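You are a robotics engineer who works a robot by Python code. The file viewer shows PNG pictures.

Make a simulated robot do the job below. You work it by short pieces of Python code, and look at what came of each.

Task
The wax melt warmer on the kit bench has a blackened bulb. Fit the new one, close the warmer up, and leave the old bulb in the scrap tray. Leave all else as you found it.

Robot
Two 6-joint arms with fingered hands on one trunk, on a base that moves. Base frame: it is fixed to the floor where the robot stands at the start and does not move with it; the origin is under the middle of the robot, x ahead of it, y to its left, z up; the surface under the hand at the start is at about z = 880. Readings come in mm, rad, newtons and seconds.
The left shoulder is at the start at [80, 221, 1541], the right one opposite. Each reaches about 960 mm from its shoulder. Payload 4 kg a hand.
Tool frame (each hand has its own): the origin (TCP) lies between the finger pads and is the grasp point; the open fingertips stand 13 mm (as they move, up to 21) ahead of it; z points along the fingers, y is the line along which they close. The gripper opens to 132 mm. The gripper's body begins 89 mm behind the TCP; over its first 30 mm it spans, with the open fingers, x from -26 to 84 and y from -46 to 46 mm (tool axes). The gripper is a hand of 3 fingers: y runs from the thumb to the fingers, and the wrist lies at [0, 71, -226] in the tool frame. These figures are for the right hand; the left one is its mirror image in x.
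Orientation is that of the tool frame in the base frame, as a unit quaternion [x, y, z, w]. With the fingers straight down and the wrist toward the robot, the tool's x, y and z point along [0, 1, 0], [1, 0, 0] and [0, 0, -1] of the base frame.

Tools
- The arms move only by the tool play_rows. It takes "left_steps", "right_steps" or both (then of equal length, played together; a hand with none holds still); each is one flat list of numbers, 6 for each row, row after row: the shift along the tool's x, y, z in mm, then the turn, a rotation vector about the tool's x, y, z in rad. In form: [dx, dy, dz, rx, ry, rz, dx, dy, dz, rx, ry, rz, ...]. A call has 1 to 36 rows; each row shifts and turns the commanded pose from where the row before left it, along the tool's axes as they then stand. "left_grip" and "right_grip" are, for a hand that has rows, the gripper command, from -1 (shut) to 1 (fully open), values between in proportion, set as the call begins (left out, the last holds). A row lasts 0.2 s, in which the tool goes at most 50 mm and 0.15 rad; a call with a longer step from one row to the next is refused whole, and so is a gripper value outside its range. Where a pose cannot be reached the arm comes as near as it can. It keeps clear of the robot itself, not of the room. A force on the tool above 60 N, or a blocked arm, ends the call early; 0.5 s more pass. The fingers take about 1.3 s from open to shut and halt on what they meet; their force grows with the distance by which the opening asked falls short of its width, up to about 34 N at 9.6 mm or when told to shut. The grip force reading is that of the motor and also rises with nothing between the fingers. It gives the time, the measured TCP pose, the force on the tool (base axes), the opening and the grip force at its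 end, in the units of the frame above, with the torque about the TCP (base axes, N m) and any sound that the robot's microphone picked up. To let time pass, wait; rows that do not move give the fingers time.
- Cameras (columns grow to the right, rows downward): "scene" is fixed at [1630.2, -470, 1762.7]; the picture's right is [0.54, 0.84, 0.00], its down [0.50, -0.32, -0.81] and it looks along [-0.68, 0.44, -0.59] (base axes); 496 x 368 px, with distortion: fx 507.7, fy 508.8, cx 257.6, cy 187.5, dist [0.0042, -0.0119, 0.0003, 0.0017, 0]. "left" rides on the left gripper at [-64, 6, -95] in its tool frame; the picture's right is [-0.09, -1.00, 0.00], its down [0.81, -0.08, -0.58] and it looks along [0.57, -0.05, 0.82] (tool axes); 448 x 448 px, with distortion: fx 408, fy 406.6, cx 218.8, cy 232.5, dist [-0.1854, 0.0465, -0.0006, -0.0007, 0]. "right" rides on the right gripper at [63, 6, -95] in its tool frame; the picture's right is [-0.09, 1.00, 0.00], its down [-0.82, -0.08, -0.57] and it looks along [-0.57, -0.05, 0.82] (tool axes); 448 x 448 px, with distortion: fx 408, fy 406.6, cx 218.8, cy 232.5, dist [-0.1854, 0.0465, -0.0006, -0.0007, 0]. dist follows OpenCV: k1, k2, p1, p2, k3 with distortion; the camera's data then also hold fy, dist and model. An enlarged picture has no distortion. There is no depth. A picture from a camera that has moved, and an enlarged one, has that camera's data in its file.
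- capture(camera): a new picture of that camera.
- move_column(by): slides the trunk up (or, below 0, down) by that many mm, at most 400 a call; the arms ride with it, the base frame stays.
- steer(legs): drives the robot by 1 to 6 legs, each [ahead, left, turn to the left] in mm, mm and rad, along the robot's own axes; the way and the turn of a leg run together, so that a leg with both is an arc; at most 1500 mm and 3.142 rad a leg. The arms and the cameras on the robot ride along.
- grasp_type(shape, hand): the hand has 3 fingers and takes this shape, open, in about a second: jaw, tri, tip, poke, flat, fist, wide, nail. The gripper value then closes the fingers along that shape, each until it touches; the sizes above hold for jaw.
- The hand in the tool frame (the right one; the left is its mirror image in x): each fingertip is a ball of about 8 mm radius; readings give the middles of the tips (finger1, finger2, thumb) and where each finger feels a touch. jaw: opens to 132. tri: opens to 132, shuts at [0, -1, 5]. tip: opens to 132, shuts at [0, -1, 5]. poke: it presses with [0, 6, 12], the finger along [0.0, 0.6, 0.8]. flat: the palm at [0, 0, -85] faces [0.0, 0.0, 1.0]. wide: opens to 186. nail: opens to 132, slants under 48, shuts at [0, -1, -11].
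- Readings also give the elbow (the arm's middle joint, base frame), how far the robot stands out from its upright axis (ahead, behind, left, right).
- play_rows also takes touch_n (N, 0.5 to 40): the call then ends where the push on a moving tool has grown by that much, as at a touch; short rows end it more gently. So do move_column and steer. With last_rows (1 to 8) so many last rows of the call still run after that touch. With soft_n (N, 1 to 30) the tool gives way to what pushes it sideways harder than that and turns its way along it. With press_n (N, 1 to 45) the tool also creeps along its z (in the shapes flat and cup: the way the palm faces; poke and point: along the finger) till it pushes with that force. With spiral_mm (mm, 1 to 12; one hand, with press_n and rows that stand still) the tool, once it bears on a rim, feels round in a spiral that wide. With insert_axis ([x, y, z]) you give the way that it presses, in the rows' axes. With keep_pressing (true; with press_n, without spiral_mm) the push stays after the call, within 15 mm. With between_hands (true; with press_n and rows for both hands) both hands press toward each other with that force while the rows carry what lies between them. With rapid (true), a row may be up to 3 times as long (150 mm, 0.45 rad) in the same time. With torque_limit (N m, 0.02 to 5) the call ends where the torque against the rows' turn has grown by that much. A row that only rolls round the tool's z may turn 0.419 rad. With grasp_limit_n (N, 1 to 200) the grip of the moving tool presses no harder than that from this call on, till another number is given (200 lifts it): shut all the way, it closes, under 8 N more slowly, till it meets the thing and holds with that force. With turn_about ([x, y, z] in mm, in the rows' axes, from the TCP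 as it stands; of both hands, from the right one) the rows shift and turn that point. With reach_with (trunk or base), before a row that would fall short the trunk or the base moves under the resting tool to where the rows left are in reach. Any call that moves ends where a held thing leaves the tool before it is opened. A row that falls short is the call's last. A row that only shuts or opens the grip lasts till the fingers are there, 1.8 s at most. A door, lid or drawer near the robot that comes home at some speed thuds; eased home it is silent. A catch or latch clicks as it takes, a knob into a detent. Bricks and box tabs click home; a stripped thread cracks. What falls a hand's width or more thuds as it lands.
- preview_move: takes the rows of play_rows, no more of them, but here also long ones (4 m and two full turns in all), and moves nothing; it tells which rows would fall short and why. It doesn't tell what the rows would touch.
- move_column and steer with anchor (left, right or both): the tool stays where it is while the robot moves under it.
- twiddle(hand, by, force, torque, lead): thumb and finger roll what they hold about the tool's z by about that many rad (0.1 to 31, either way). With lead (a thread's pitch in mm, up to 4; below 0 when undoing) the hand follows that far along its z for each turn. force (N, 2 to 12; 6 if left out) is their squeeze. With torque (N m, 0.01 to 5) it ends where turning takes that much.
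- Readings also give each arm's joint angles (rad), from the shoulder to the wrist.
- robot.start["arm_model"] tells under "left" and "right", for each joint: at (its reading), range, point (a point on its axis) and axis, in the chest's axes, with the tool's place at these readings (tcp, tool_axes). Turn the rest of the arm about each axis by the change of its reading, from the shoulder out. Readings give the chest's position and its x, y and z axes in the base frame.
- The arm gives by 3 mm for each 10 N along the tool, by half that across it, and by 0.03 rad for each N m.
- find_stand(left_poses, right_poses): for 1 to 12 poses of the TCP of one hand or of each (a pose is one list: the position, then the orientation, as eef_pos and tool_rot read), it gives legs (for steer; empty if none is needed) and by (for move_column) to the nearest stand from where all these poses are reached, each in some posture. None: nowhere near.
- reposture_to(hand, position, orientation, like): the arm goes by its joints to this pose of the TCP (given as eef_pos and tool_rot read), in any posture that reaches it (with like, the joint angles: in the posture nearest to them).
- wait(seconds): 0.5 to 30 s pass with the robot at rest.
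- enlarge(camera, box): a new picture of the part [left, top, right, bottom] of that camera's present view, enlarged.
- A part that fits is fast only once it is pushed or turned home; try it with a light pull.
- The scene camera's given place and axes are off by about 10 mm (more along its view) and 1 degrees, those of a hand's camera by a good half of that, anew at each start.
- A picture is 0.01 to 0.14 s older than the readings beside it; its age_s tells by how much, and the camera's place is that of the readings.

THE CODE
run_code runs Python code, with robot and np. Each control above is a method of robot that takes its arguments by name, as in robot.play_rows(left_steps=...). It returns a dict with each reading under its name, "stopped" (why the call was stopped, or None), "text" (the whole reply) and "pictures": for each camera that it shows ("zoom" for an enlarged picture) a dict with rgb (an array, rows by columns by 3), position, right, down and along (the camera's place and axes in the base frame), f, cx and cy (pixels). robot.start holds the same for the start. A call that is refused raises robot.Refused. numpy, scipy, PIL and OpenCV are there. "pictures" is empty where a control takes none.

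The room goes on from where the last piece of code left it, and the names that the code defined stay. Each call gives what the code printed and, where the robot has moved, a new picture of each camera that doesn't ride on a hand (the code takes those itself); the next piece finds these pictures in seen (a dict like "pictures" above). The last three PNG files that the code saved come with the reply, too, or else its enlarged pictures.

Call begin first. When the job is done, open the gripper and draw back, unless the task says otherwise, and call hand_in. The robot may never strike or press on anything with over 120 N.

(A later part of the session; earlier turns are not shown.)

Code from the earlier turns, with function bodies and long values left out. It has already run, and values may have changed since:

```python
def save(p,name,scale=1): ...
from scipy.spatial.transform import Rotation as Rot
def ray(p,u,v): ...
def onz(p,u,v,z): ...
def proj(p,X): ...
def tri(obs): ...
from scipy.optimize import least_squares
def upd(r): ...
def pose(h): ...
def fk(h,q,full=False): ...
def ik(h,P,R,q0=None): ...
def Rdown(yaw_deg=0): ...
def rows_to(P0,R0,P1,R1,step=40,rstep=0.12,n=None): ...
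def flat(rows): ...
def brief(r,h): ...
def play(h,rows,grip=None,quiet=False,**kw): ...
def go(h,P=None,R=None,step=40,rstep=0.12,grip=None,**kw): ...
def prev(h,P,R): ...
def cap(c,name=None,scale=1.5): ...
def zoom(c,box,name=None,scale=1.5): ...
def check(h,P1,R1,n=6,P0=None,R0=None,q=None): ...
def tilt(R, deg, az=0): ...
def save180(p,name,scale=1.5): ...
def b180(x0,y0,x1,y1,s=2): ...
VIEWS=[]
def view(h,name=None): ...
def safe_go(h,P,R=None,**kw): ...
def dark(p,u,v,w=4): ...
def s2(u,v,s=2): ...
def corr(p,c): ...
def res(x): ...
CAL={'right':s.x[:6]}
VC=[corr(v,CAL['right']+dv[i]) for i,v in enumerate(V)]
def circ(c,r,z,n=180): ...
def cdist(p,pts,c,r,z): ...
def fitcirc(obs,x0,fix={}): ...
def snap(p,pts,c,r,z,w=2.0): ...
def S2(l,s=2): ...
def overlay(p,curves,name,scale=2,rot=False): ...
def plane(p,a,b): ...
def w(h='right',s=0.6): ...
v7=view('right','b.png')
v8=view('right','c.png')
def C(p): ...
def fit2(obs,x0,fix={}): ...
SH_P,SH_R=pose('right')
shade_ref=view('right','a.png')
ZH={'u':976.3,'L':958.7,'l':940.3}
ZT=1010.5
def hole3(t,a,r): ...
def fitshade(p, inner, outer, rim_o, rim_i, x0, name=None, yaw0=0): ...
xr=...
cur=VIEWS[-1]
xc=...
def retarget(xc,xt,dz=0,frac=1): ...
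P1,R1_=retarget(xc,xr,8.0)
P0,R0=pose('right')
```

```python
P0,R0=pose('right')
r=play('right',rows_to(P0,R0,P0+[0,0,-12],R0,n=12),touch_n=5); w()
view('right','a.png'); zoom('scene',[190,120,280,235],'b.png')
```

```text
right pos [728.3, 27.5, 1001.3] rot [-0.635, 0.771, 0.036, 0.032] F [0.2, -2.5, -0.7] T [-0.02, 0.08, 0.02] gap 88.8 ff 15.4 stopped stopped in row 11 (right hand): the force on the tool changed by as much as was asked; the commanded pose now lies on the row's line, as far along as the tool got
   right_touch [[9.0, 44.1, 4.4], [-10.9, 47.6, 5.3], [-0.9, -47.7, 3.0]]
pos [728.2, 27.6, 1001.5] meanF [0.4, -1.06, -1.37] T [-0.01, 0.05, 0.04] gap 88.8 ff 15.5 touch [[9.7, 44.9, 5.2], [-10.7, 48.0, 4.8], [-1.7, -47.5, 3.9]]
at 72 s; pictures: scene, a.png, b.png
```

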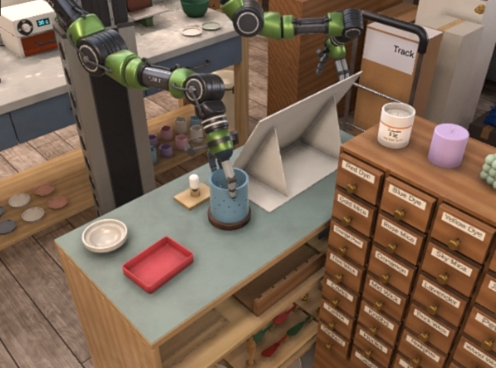

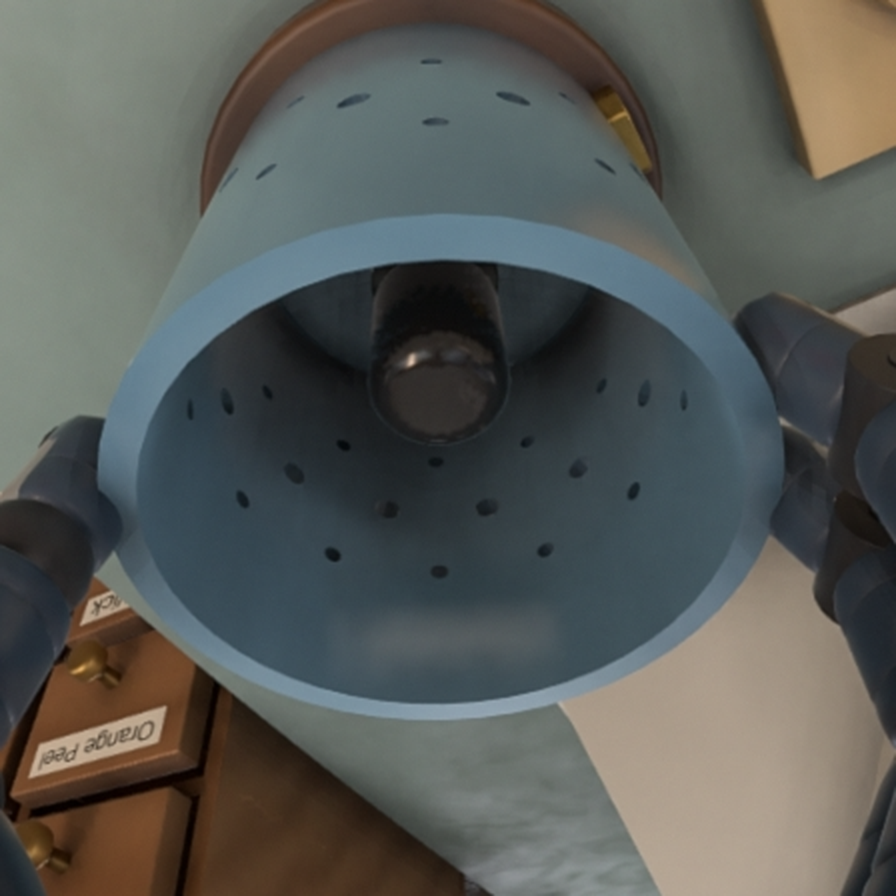

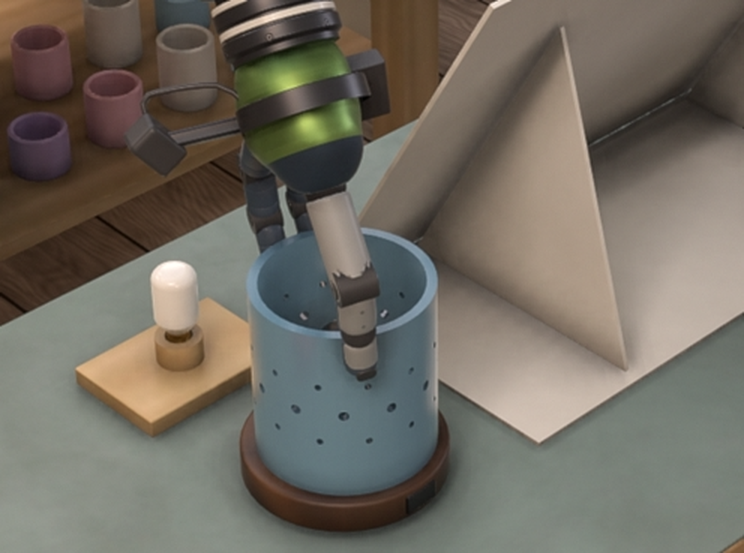

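```python
play('right',[np.zeros(6)],1)
safe_go('right',(728.6,36.2,1000),Rdown(165),step=3,rstep=.03)
safe_go('right',(728.6,36.0,988),Rdown(165),step=4)
so=view('right','c.png')
r=play('right',[np.zeros(6)],-1,grasp_limit_n=30); r=w(); print(r['right_fingertips'])
SH_P,SH_R=pose('right'); shade_ref2=view('right','a.png'); zoom('scene',[190,120,280,235],'b.png')
```

```text
right pos [728.5, 28.8, 1001.2] rot [-0.636, 0.77, 0.034, 0.033] F [0.7, -0.4, 0.7] T [-0.04, 0.03, -0.02] gap 131.8 ff 0.2 stopped None
right pos [729.9, 35.4, 1000.6] rot [-0.61, 0.792, 0.001, 0.001] F [0.1, -0.3, -0.9] T [-0.01, 0.0, -0.01] gap 131.9 ff 0.0 stopped None
right pos [725.5, 38.1, 986.6] rot [-0.606, 0.795, 0.002, -0.001] F [0.1, 1.3, 0.7] T [-0.01, 0.02, -0.01] gap 131.9 ff 0.1 stopped None
right pos [726.6, 36.1, 987.4] rot [-0.606, 0.795, 0.003, -0.001] F [0.1, 0.0, -0.5] T [0.02, -0.03, 0.02] gap 90.6 ff 30.0 stopped None
   right_touch [[10.0, 46.2, 5.4], [-11.0, 45.7, 5.3], [0.1, -49.8, 4.2]]
pos [726.4, 36.4, 987.4] meanF [0.72, -0.13, -0.14] T [0.01, 0.02, -0.07] gap 90.6 ff 30.1 touch [[10.9, 46.1, 4.2], [-10.9, 45.9, 4.7], [-0.1, -51.2, 4.2]]
[[12.2, 50.8, 4.9], [-12.0, 51.0, 4.2], [0.3, -55.6, 4.4]]
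at 81 s; pictures: scene, c.png, a.png, b.png
```

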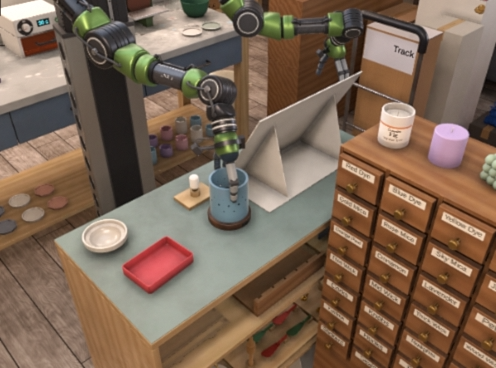

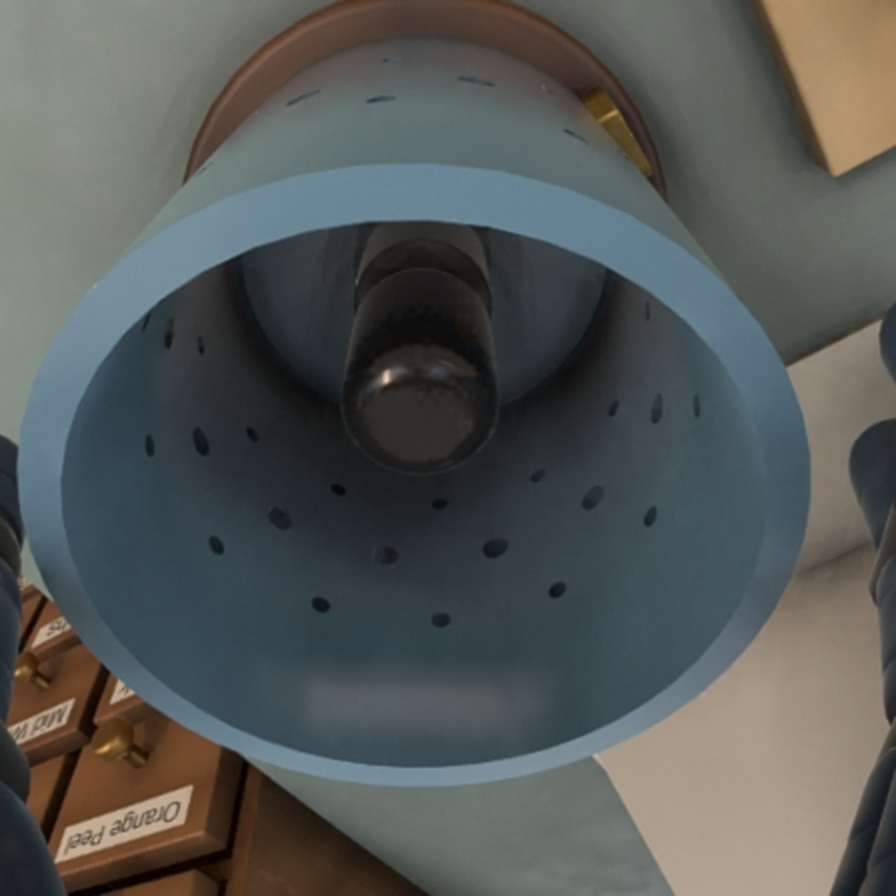

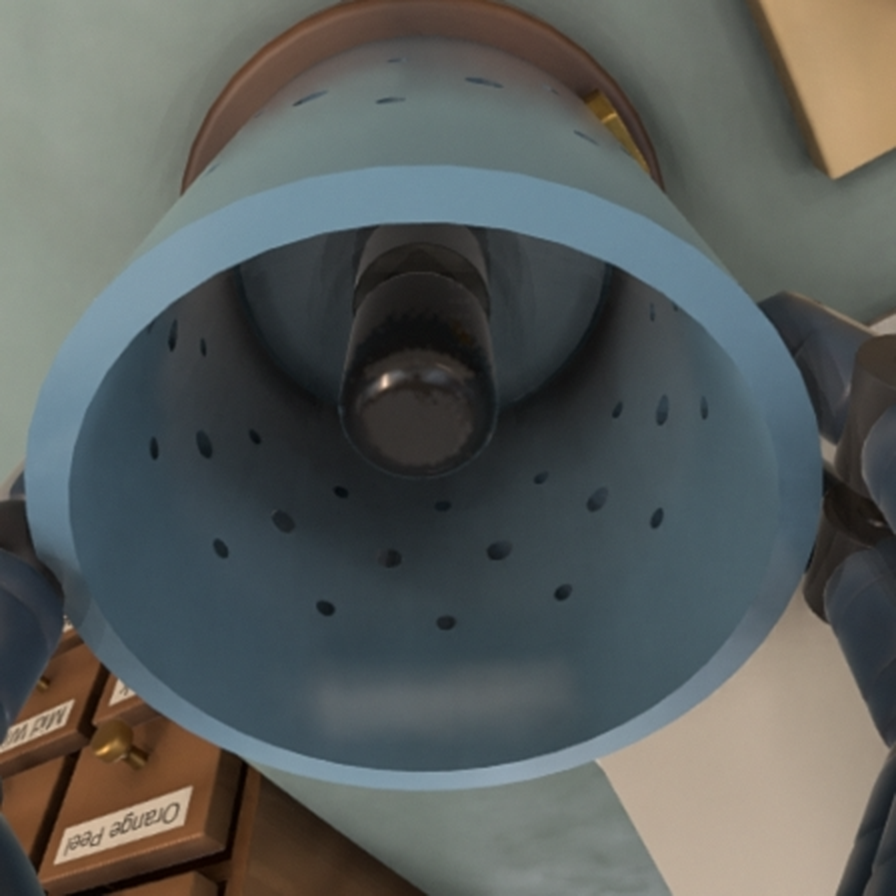

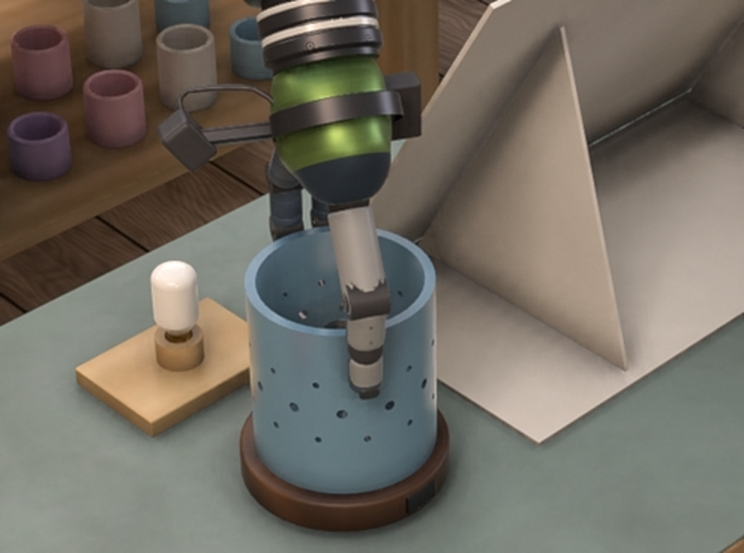

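```python
def rel(h,d,n=None,step=5,drot=None,**kw):
    P0,R0=pose(h); d=np.array(d,float)
    R1=R0 if drot is None else Rot.from_rotvec(np.radians(drot))*R0
    return play(h,rows_to(P0,R0,P0+d,R1,step=step,n=n),**kw)
r=rel('right',[0,0,18],step=2,touch_n=10); r=w(); print(r['right_fingertips'])
view('right','a.png'); zoom('scene',[190,120,280,235],'b.png')
```

```text
right pos [725.5, 36.8, 1005.9] rot [-0.606, 0.795, 0.002, -0.001] F [-0.2, -0.8, -3.4] T [-0.01, -0.02, 0.0] gap 90.6 ff 29.9 stopped None
   right_touch [[9.9, 46.3, 5.1], [-10.6, 45.8, 5.5], [0.1, -49.9, 4.0]]
pos [725.4, 36.8, 1005.9] meanF [-0.05, -0.04, -3.48] T [-0.01, 0.01, 0.0] gap 90.6 ff 29.9 touch [[10.0, 46.0, 5.1], [-10.4, 46.2, 5.0], [-0.1, -49.6, 4.4]]
[[12.2, 50.8, 4.9], [-12.0, 51.0, 4.2], [0.3, -55.6, 4.4]]
at 83 s; pictures: scene, a.png, b.png
```

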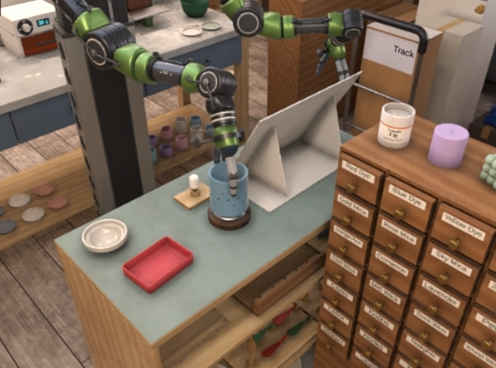

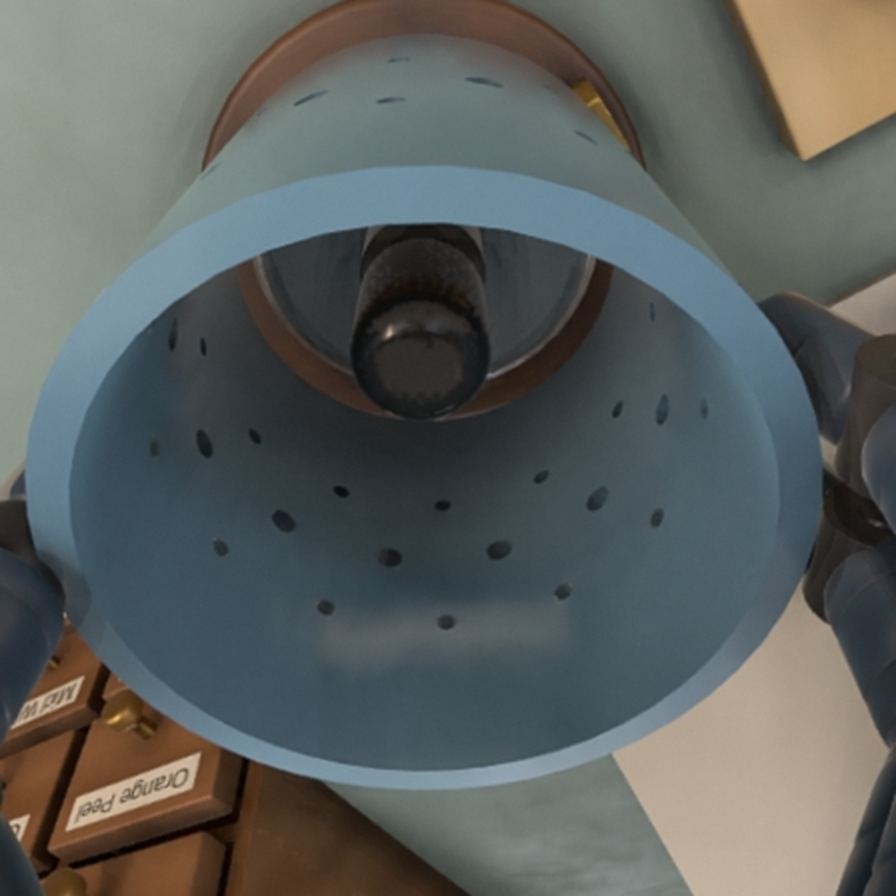

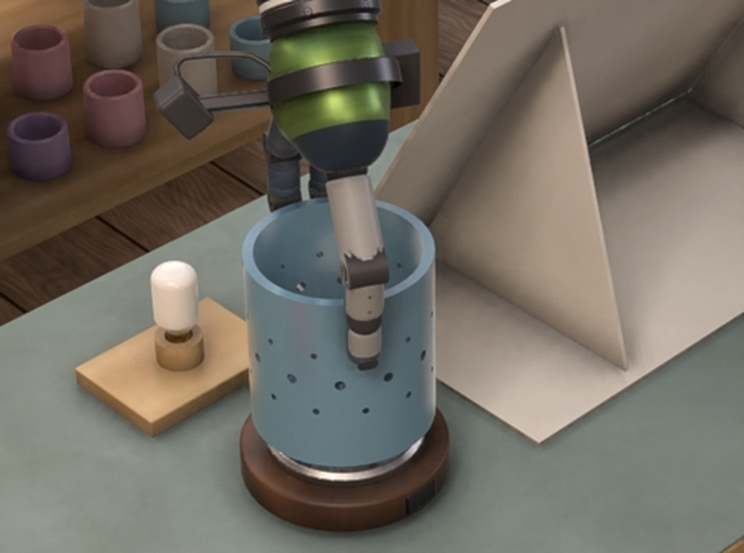

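```python
r=rel('right',[0,0,88],step=6,touch_n=8); r=w()
view('right','a.png'); zoom('scene',[170,90,290,235],'b.png')
```

```text
right pos [724.9, 35.7, 1093.8] rot [-0.606, 0.795, 0.002, -0.001] F [-0.7, 0.2, -2.7] T [0.03, 0.0, 0.0] gap 90.6 ff 30.0 stopped None
   right_touch [[10.1, 45.9, 4.8], [-11.0, 46.1, 4.7], [0.4, -49.8, 3.5]]
pos [724.9, 35.8, 1094.1] meanF [0.31, -0.11, -3.61] T [0.02, -0.02, 0.02] gap 90.6 ff 30.3 touch [[9.9, 45.7, 5.1], [-10.8, 45.8, 4.5], [-0.9, -50.3, 4.6]]
at 88 s; pictures: scene, a.png, b.png
```

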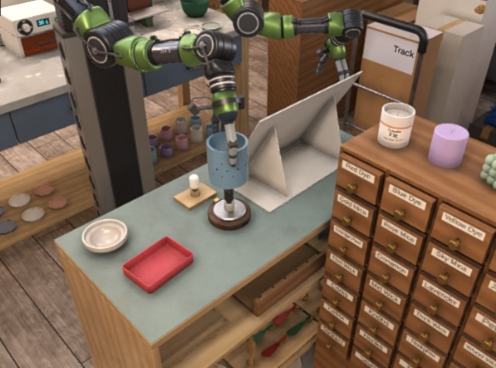

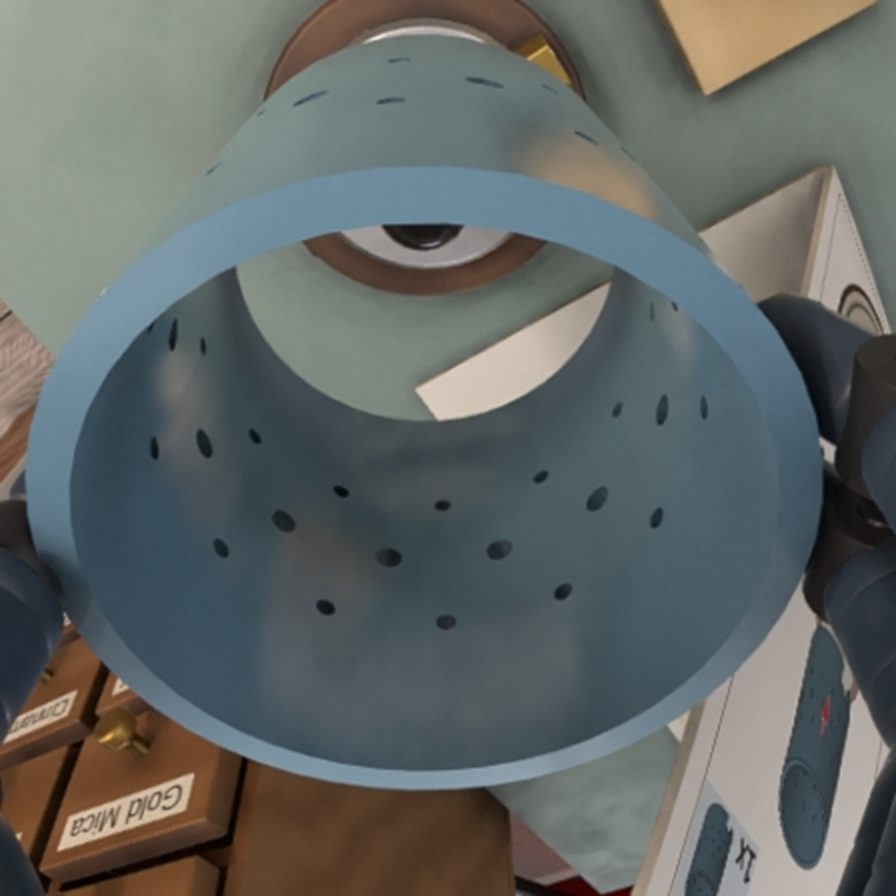

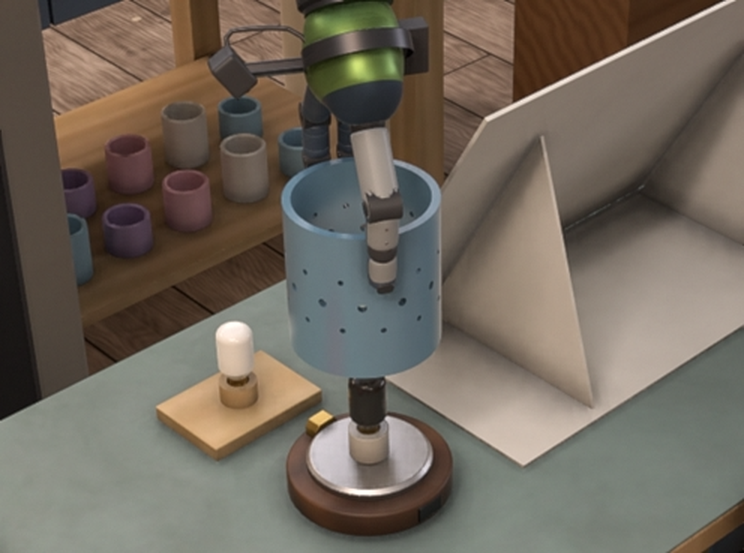

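```python
bt,e=tri([(C(v7),)+s2(490,596),(C(v8),)+s2(443,246),(C(shade_ref),)+s2(435,383)]); print(bt,e)
assert bt[2]<985
P0,R0=pose('right')
safe_go('right',(645,-135,P0[2]),R0,step=15)
r=rel('right',[0,0,-100],step=10); view('right','a.png')
r=rel('right',[0,0,-35],step=1.5,touch_n=5); w()
zoom('scene',[70,130,260,270],'b.png')
```

```text
[728.74   34.947 971.991] [0.3, 0.3, 0.5]
right pos [647.6, -135.5, 1094.1] rot [-0.607, 0.795, 0.001, -0.004] F [-0.4, 0.3, -3.8] T [-0.02, 0.01, 0.01] gap 90.5 ff 29.8 stopped None
   right_touch [[10.7, 46.1, 5.0], [-11.2, 46.4, 4.5], [-0.9, -50.4, 4.6]]
right pos [650.0, -134.9, 993.5] rot [-0.607, 0.794, 0.002, -0.002] F [0.3, -1.2, -3.8] T [-0.02, 0.03, 0.0] gap 90.5 ff 30.4 stopped None
   right_touch [[10.3, 45.8, 4.5], [-10.4, 46.3, 4.7], [-0.1, -50.0, 3.8]]
right pos [649.7, -134.2, 965.6] rot [-0.608, 0.794, 0.003, -0.003] F [0.4, -0.1, -3.2] T [0.0, 0.02, 0.02] gap 90.2 ff 30.1 stopped stopped in row 24 (right hand): the force on the tool changed by as much as was asked; the commanded pose now lies on the row's line, as far along as the tool got
   right_touch [[10.2, 45.7, 5.2], [-10.9, 46.8, 4.9], [-0.5, -50.3, 3.8]]
pos [649.6, -134.1, 965.7] meanF [0.44, -0.48, -2.44] T [-0.01, 0.06, 0.02] gap 90.2 ff 30.2 touch [[10.8, 45.8, 4.6], [-10.9, 45.2, 4.3], [0.2, -49.9, 3.7]]
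at 100 s; pictures: scene, a.png, b.png
```

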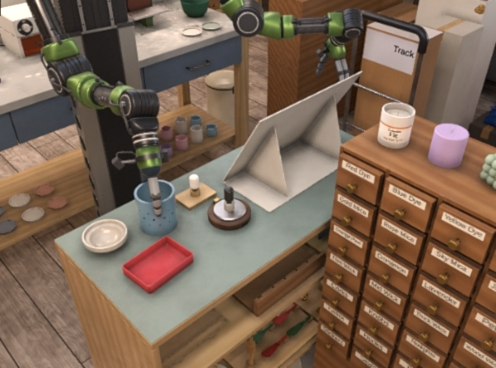

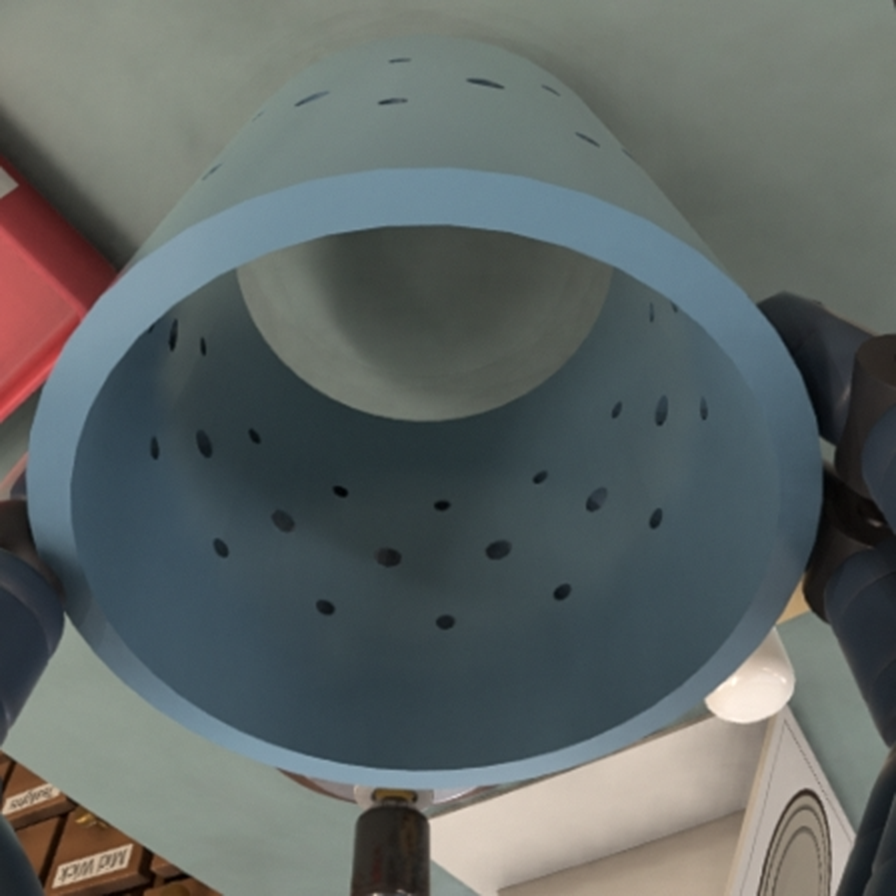

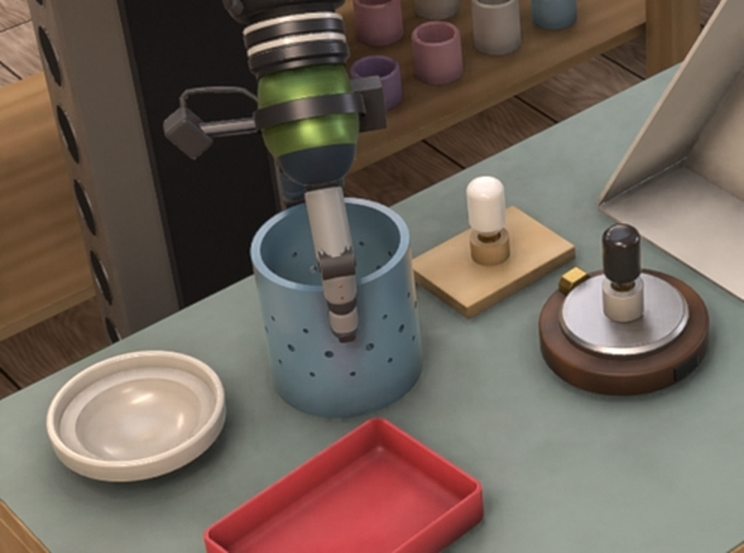

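```python
r=rel('right',[0,0,-0.9],n=2); w()
SH_PARK=pose('right'); shade_parked_held=view('right')
play('right',[np.zeros(6)],1); shade_parked_open=view('right','a.png')
rel('right',[0,0,75],step=12)
safe_go('right',(715,-50,1040),Rdown(160),step=25); v9=view('right','b.png')
u=proj(C(v9),[728.7,35.5,935])[0]; z9=zoom('right',[u[0]-70,u[1]-70,u[0]+70,u[1]+70]); save180(z9,'c.png',2)
```

```text
right pos [649.2, -134.2, 965.6] rot [-0.608, 0.794, 0.002, -0.001] F [1.6, -1.2, -1.7] T [0.01, 0.01, 0.03] gap 90.2 ff 29.7 stopped None
   right_touch [[10.3, 46.4, 5.2], [-11.0, 45.9, 4.9], [-1.0, -50.2, 4.3]]
pos [649.0, -134.5, 964.6] meanF [1.01, -0.2, -0.88] T [0.01, 0.03, 0.02] gap 90.2 ff 29.9 touch [[9.5, 45.5, 5.1], [-11.4, 45.1, 4.6], [-0.4, -49.8, 3.7]]
right pos [649.5, -134.4, 963.1] rot [-0.608, 0.794, 0.002, -0.001] F [1.0, 0.7, 0.4] T [0.02, 0.0, 0.01] gap 131.0 ff 0.1 stopped None
right pos [649.1, -135.6, 1038.5] rot [-0.608, 0.794, 0.002, -0.001] F [0.1, 0.6, -0.1] T [0.01, -0.01, 0.01] gap 131.0 ff 0.0 stopped None
right pos [715.3, -49.7, 1039.1] rot [-0.573, 0.819, -0.002, -0.002] F [0.0, 0.2, -0.3] T [-0.01, 0.0, 0.0] gap 131.0 ff 0.1 stopped None
at 107 s; pictures: scene, a.png, b.png, c.png
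```

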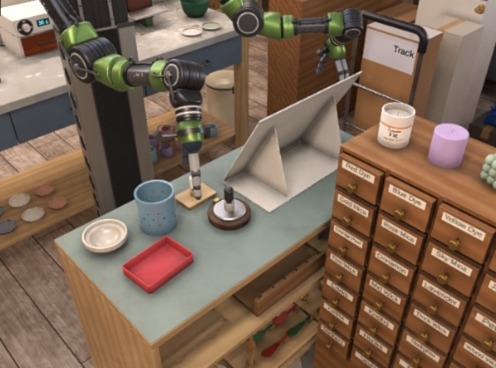

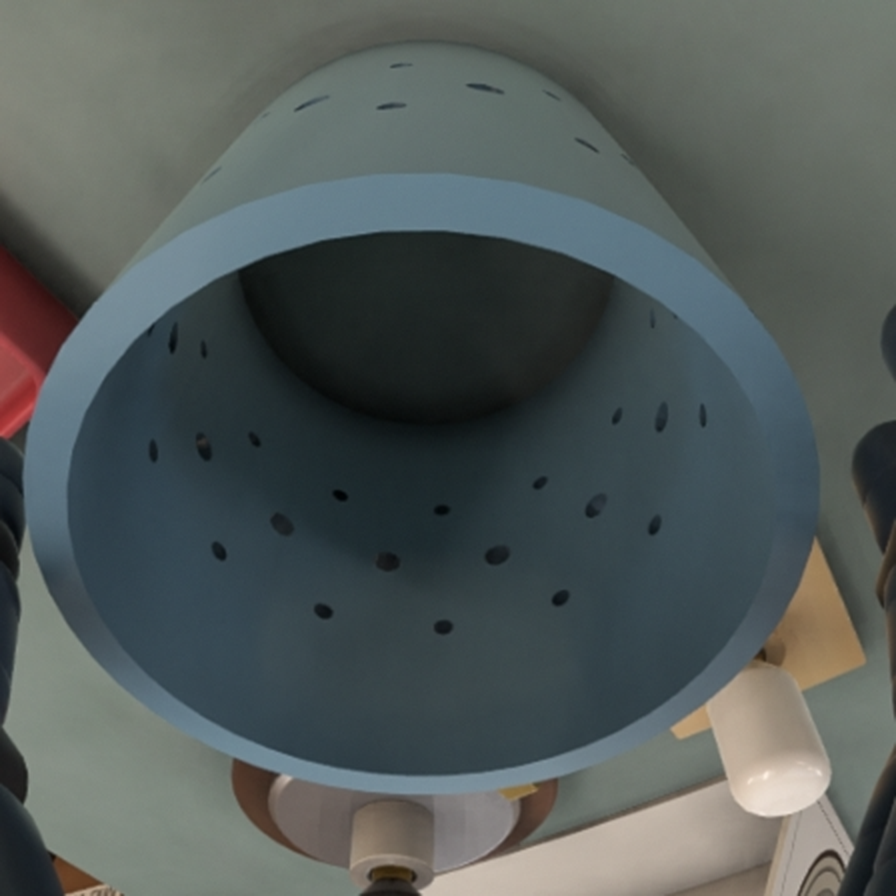

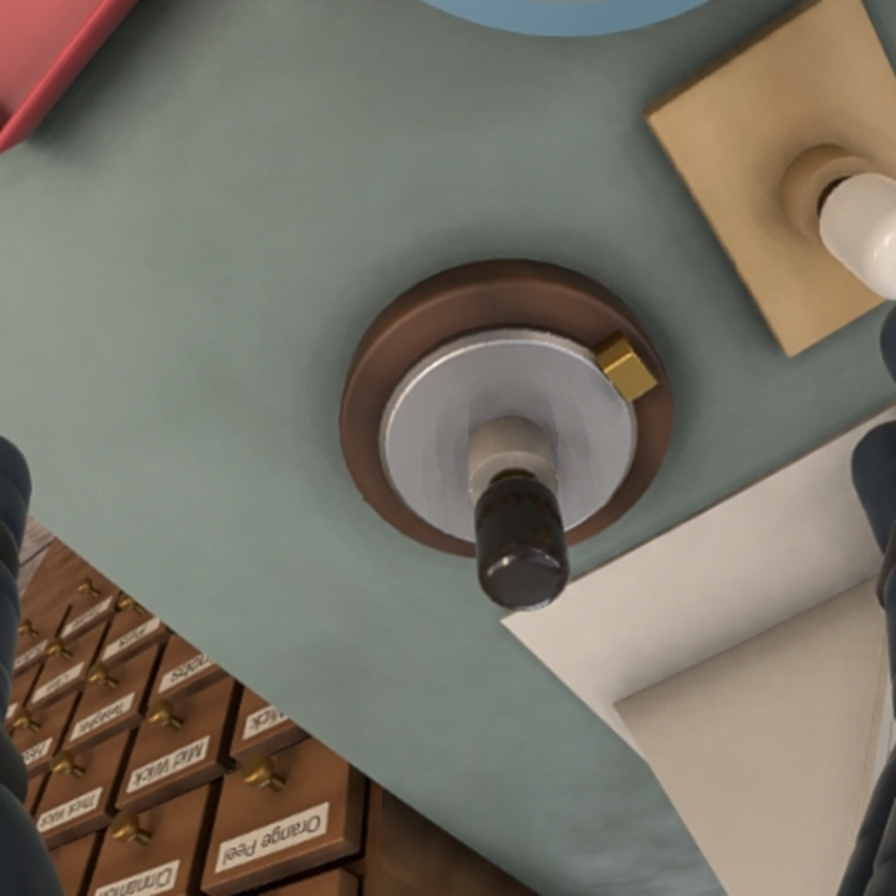

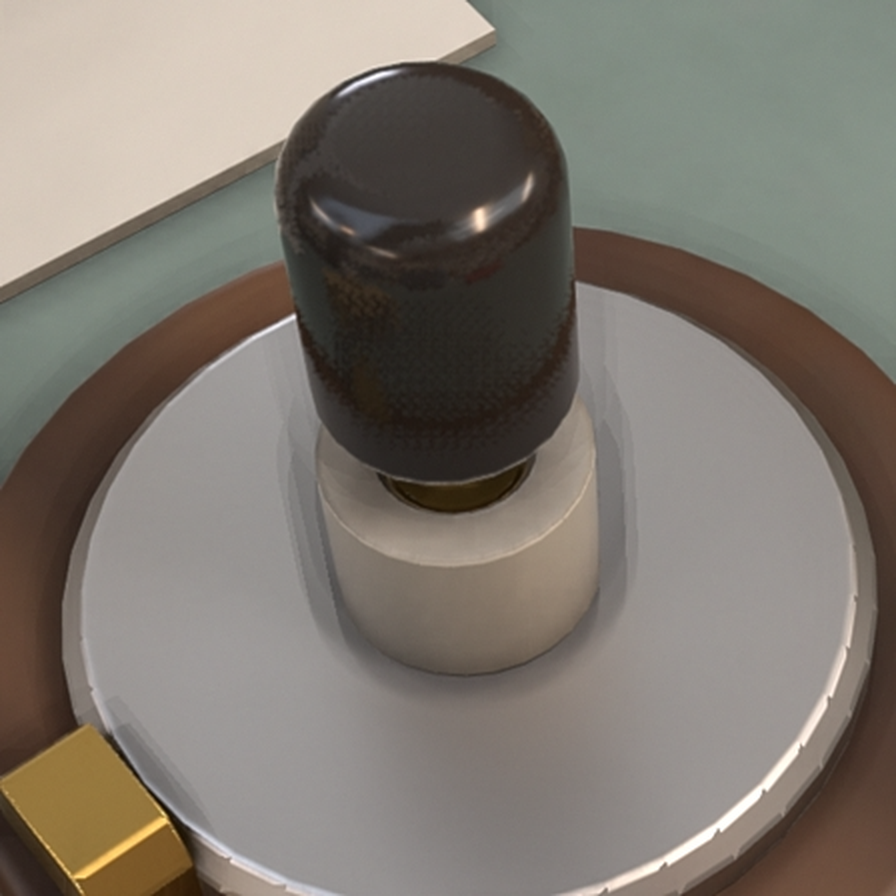

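```python
def cam_pose(h,campos,target,flip=False):
    al=np.array([0.57,-0.05,0.82]) if h=='left' else np.array([-0.57,-0.05,0.82]); al/=np.linalg.norm(al)
    off=np.array([-64,6,-95.]) if h=='left' else np.array([63,6,-95.])
    dn=np.array([0.81,-0.08,-0.58]) if h=='left' else np.array([-0.82,-0.08,-0.57])
    d=np.array(target,float)-campos; d/=np.linalg.norm(d)
    up=np.array([0,0,1.]); up-=d*(up@d); up/=np.linalg.norm(up)
    R,_=Rot.align_vectors([d,-up if flip else up],[al,dn],weights=[100,1])
    return np.array(campos)-R.apply(off),R
for cp in ((330,130,990),(380,110,990),(400,80,1000),(330,130,960)):
  for flip in (False,True):
    P,R=cam_pose('left',np.array(cp,float),(728,36,940),flip)
    print(cp,flip,P.round(),R.as_matrix()[:,2])
    for q7 in (-2.5,-1,1,2.5):
        q,e=ik('left',P,R,np.array([0,.3,0,1.5,0,-1.2,q7]))
        if e<1: print('   ',q.round(2),[x.round() for x in np.array(fk('left',q,True)[2])[[3,5]]])
print(fk('right',ik('right',np.array([728,36,960.]),Rdown(165))[0],True)[2])
print(fk('right',ik('right',np.array([604,-1,945.]),Rdown(165))[0],True)[2])
```

```text
(330, 130, 990) False [441. 104. 974.] [ 0.726 -0.166 -0.668]
    [-0.69 -0.41  0.    2.05 -1.05 -1.34 -0.79] [array([  -8.,  293., 1132.]), array([ 257.,   74., 1120.])]
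    [-0.69 -0.41  0.    2.05 -1.05 -1.34 -0.79] [array([  -8.,  293., 1132.]), array([ 257.,   74., 1120.])]
    [-0.69 -0.41  0.    2.05 -1.05 -1.34 -0.79] [array([  -8.,  293., 1132.]), array([ 257.,   74., 1120.])]
    [-0.69 -0.41  0.    2.05  2.09  1.34  2.35] [array([  -8.,  293., 1132.]), array([ 257.,   74., 1120.])]
(330, 130, 990) True [441. 103. 978.] [ 0.859 -0.208  0.469]
    [-0.01 -0.27  0.    1.17  2.2  -1.33 -1.24] [array([  16.,  222., 1120.]), array([261., 220., 878.])]
    [-0.01 -0.27  0.    1.17  2.2  -1.33 -1.24] [array([  16.,  222., 1120.]), array([261., 220., 878.])]
    [-0.01 -0.27  0.    1.17 -0.94  1.33  1.9 ] [array([  16.,  222., 1120.]), array([261., 220., 878.])]
(380, 110, 990) False [491.  87. 972.] [ 0.717 -0.147 -0.681]
    [-0.63 -0.25  0.    1.94 -1.03 -1.34 -0.86] [array([  32.,  255., 1119.]), array([ 310.,   52., 1121.])]
    [-0.63 -0.25  0.    1.94 -1.03 -1.34 -0.86] [array([  32.,  255., 1119.]), array([ 310.,   52., 1121.])]
    [-0.63 -0.25  0.    1.94 -1.03 -1.34 -0.86] [array([  32.,  255., 1119.]), array([ 310.,   52., 1121.])]
    [-0.63 -0.25  0.    1.94  2.11  1.34  2.28] [array([  32.,  255., 1119.]), array([ 310.,   52., 1121.])]
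(380, 110, 990) True [491.  86. 976.] [ 0.871 -0.19   0.453]
    [-0.1  -0.16  0.    1.09  2.28 -1.23 -1.26] [array([  57.,  223., 1115.]), array([307., 198., 880.])]
    [-0.1  -0.16  0.    1.09  2.28 -1.23 -1.26] [array([  57.,  223., 1115.]), array([307., 198., 880.])]
    [-0.1  -0.16  0.    1.09 -0.87  1.23  1.88] [array([  57.,  223., 1115.]), array([307., 198., 880.])]
(400, 80, 1000) False [512.  65. 978.] [ 0.699 -0.089 -0.709]
    [-0.67 -0.13  0.    1.87 -1.02 -1.48 -0.87] [array([  70.,  228., 1115.]), array([ 340.,   16., 1133.])]
    [-0.67 -0.13  0.    1.87 -1.02 -1.48 -0.87] [array([  70.,  228., 1115.]), array([ 340.,   16., 1133.])]
    [-0.67 -0.13  0.    1.87 -1.02 -1.48 -0.87] [array([  70.,  228., 1115.]), array([ 340.,   16., 1133.])]
    [-0.66 -0.13  0.    1.87  2.12  1.48  2.27] [array([  70.,  228., 1115.]), array([ 340.,   16., 1133.])]
(400, 80, 1000) True [512.  65. 981.] [ 0.9   -0.126  0.417]
    [-0.24 -0.15  0.    1.13  2.43 -1.04 -1.33] [array([  60.,  226., 1115.]), array([316., 163., 893.])]
    [-0.24 -0.15  0.    1.13  2.43 -1.04 -1.33] [array([  60.,  226., 1115.]), array([316., 163., 893.])]
    [-0.24 -0.15  0.    1.13 -0.71  1.04  1.81] [array([  60.,  226., 1115.]), array([316., 163., 893.])]
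(330, 130, 960) False [442. 104. 953.] [ 0.771 -0.177 -0.612]
    [-0.71 -0.42  0.    1.96 -1.13 -1.28 -0.62] [array([ -11.,  298., 1134.]), array([ 248.,   76., 1085.])]
    [-0.71 -0.42  0.    1.96 -1.13 -1.28 -0.62] [array([ -11.,  298., 1134.]), array([ 248.,   76., 1085.])]
    [-0.71 -0.42  0.    1.96 -1.13 -1.28 -0.62] [array([ -11.,  298., 1134.]), array([ 248.,   76., 1085.])]
    [-0.71 -0.42  0.    1.96  2.01  1.28  2.52] [array([ -11.,  298., 1134.]), array([ 248.,   76., 1085.])]
(330, 130, 960) True [441. 103. 956.] [ 0.823 -0.2    0.532]
    [-0.02 -0.15  0.    0.92  2.25 -1.46 -1.41] [array([  60.,  221., 1115.]), array([269., 218., 842.])]
    [-0.02 -0.15  0.    0.92  2.25 -1.46 -1.41] [array([  60.,  221., 1115.]), array([269., 218., 842.])]
    [-0.02 -0.15  0.    0.92 -0.89  1.46  1.74] [array([  59.,  221., 1115.]), array([269., 218., 842.])]
[array([  78.89 , -220.313, 1595.391]), array([  78.915, -220.401, 1491.79 ]), array([ 156.717, -183.632, 1419.18 ]), array([ 360.248,  -87.377, 1278.996]), array([ 452.226,  -43.909, 1223.681]), array([ 659.559,   54.261, 1185.598]), array([ 703.085,   42.665, 1131.984])]
[array([  78.89 , -220.313, 1595.391]), array([  78.917, -220.401, 1491.79 ]), array([ 115.041, -201.657, 1386.81 ]), array([ 230.705, -141.538, 1155.835]), array([ 331.764,  -88.952, 1135.08 ]), array([ 535.555,   17.269, 1170.593]), array([ 579.085,    5.665, 1116.984])]
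at 107 s; pictures: none, as the robot has not moved
```

```python
LP,LR=cam_pose('left',np.array([325,140,985.]),(728,36,945)); print(LP)
P0,R0=pose('left')
Wp=np.array([360,520,980.]); Wr=tilt(Rdown(-75),25,0)
rows=rows_to(P0,R0,Wp,Wr,35,.1)+rows_to(Wp,Wr,LP,LR,35,.1); print(len(rows))
print(robot.preview_move(left_steps=flat(rows))['text'])
q=check('left',Wp,Wr,4); q=check('left',LP,LR,4,Wp,Wr,q)
```

```text
[435.49  111.899 972.379]
26
left hand would fall short: row 18, 19, 20, 21, 22, 23, 24, 25, 26 (row 18: the arm would meet the robot's body; short by 29.0 mm and 0.052 rad; another posture of the arm reaches the last pose; with reach_with the robot looks for a place from which the rows are in reach)
left fingertips at the last pose, as now bent (base frame): [[408.0, 43.0, 956.0], [422.0, 37.0, 974.0], [460.0, 181.0, 977.0]]
[ 0.92  0.35  0.    1.44 -0.64 -1.88 -1.39] 0.0
[ 0.88  0.15  0.    1.73 -0.58 -1.71 -1.59] 0.0
[ 0.85 -0.02  0.    1.94 -0.47 -1.5  -1.79] 0.0
[ 0.85 -0.18  0.    2.08 -0.3  -1.27 -2.01] 0.0
[ 0.61 -0.4   0.    2.21 -0.36 -1.11 -1.83] 0.0
[ 0.22 -0.54  0.    2.25 -0.59 -1.02 -1.44] 0.0
[-0.28 -0.56  0.    2.19 -0.88 -1.13 -1.  ] 0.0
[-0.67 -0.45  0.    2.06 -1.07 -1.28 -0.76] 0.0
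at 107 s; pictures: scene
```

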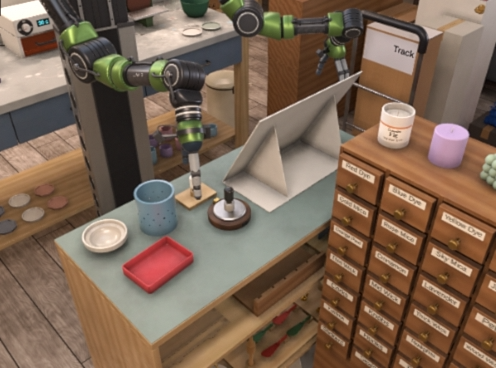

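```python
for cp,wp in (((385,115,985),(440,480,990)),((410,110,990),(450,450,990))):
    LP,LR=cam_pose('left',np.array(cp,float),(728,36,945)); print(LP)
    Wp=np.array(wp,float); Wr=tilt(Rdown(-75),20,0)
    rows=rows_to(P0,R0,Wp,Wr,35,.1)+rows_to(Wp,Wr,LP,LR,35,.1); print(len(rows))
    print(robot.preview_move(left_steps=flat(rows))['text'])
```

```text
[495.958  89.854 970.403]
26
every row is in reach
left fingertips at the last pose, as now bent (base frame): [[469.0, 20.0, 955.0], [484.0, 14.0, 973.0], [518.0, 160.0, 976.0]]
[520.531  84.689 972.699]
25
every row is in reach
left fingertips at the last pose, as now bent (base frame): [[494.0, 15.0, 957.0], [509.0, 9.0, 975.0], [543.0, 155.0, 978.0]]
at 107 s; pictures: scene
```

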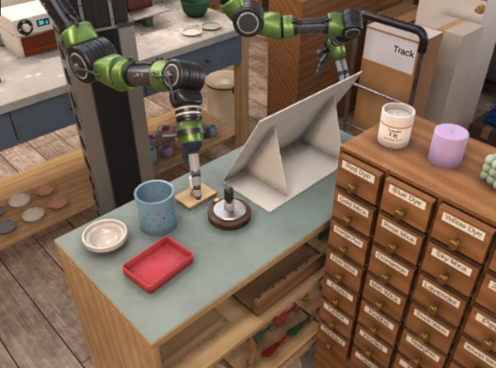

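```python
LP,LR=cam_pose('left',np.array([385,115,985.]),(728,36,945))
Wp=np.array([440,480,990.]); Wr=tilt(Rdown(-75),20,0)
P0,R0=pose('left')
r=play('left',rows_to(P0,R0,Wp,Wr,35,.1)+rows_to(Wp,Wr,LP,LR,35,.1))
CAL['left']=np.zeros(6)
l0=view('left'); save180(l0,'a.png',2)
def lz(X,half=45,name='l.png',scale=2):
    p=cap('left'); u=proj(p,X)[0]
    z=zoom('left',[u[0]-half,u[1]-half,u[0]+half,u[1]+half]); z['h']='left'
    if name: save180(z,name,scale)
    return z
l_old=lz([728,36,935],60,'b.png'); l_new=lz([604,-1,925],70,'c.png')
```

```text
left pos [495.8, 89.4, 972.5] rot [0.9, -0.144, 0.411, 0.024] F [-0.6, -0.7, 0.3] T [0.0, -0.01, 0.04] gap 131.7 ff 0.0 stopped None
at 113 s; pictures: scene, a.png, b.png, c.png
```

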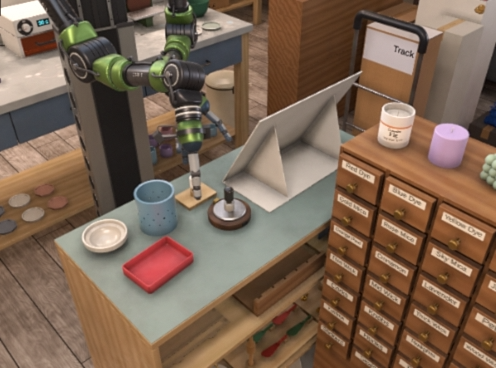

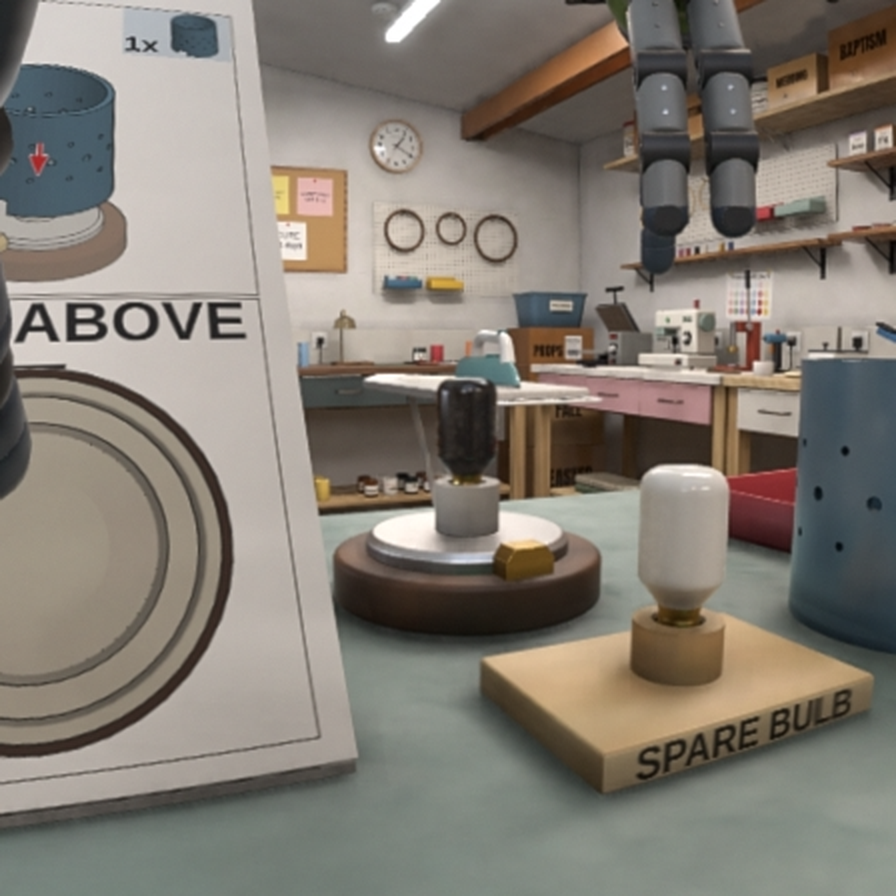

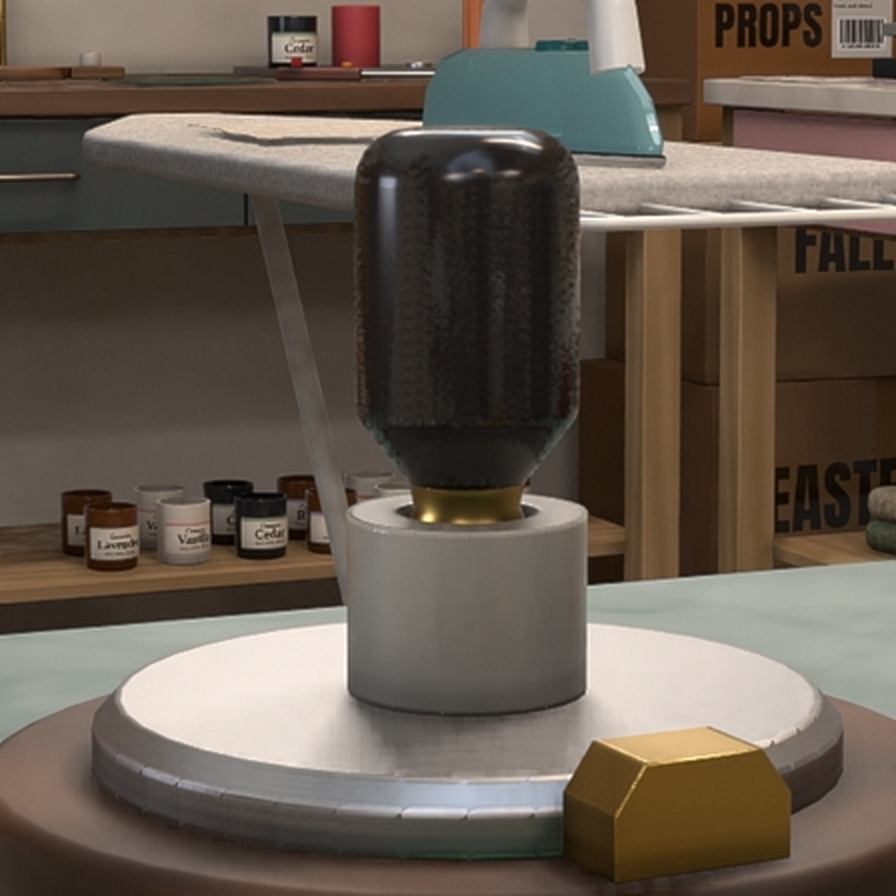

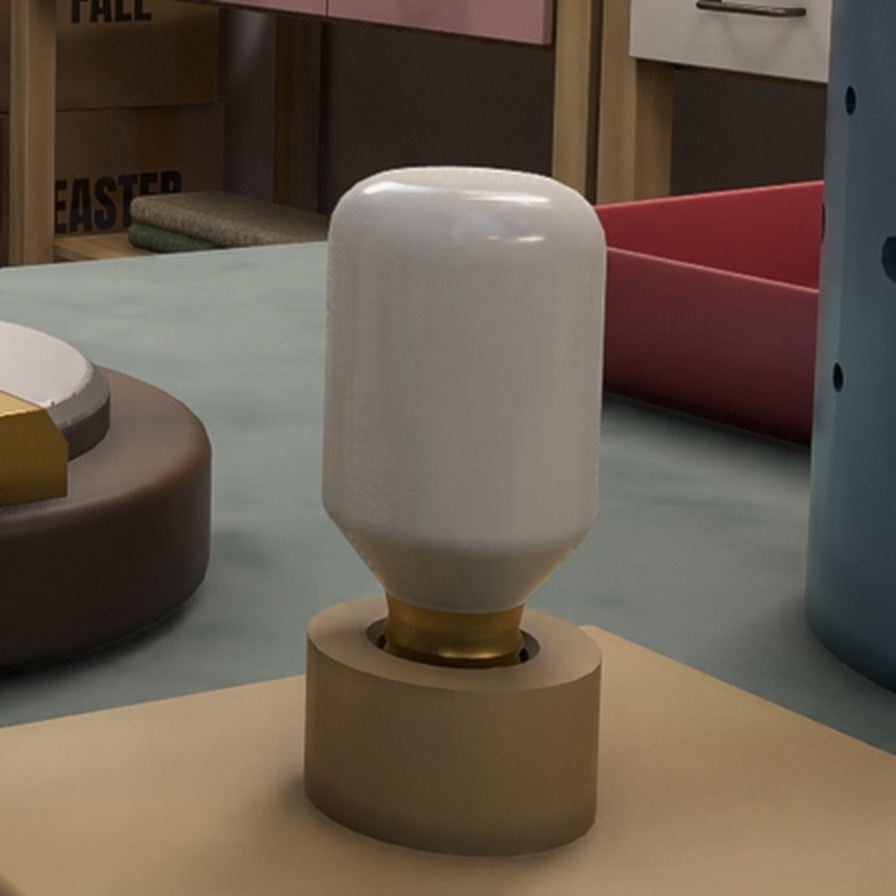

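```python
r=upd(robot.grasp_type(shape='tip',hand='right')); print(r['right_fingertips'],r['right_finger_gap'])
for g in (0,-0.4,-0.65,-0.3):
    r=play('right',[np.zeros(6)],g,quiet=True); print(g,r['right_finger_gap'],r['right_fingertips'])
safe_go('right',(728.7,35.3,1010),Rdown(165),step=20)
v10=view('right','a.png')
u=proj(C(v10),[728.7,35.3,945])[0]; z10=zoom('right',[u[0]-80,u[1]-80,u[0]+80,u[1]+80],'b.png',2)
lz([728,36,975],80,'c.png')
```

```text
[[11.1, 74.9, 5.2], [-11.2, 74.2, 5.4], [-0.4, -76.0, 4.1]] 131.0
0 64.7 [[12.5, 40.7, 4.5], [-12.4, 39.6, 5.6], [0.2, -42.3, 4.0]]
-0.4 40.2 [[12.6, 28.1, 4.5], [-12.2, 26.8, 5.0], [0.3, -28.1, 4.1]]
-0.65 21.3 [[11.9, 18.0, 4.6], [-12.1, 19.1, 5.1], [-0.3, -18.3, 4.2]]
-0.3 45.9 [[12.4, 30.6, 5.1], [-12.0, 30.1, 4.8], [0.1, -32.1, 4.1]]
right pos [730.2, 35.9, 1010.2] rot [-0.609, 0.794, 0.001, -0.003] F [-0.1, 0.0, 0.0] T [-0.03, 0.03, -0.01] gap 45.7 ff 0.0 stopped None
at 121 s; pictures: scene, a.png, b.png, c.png
```

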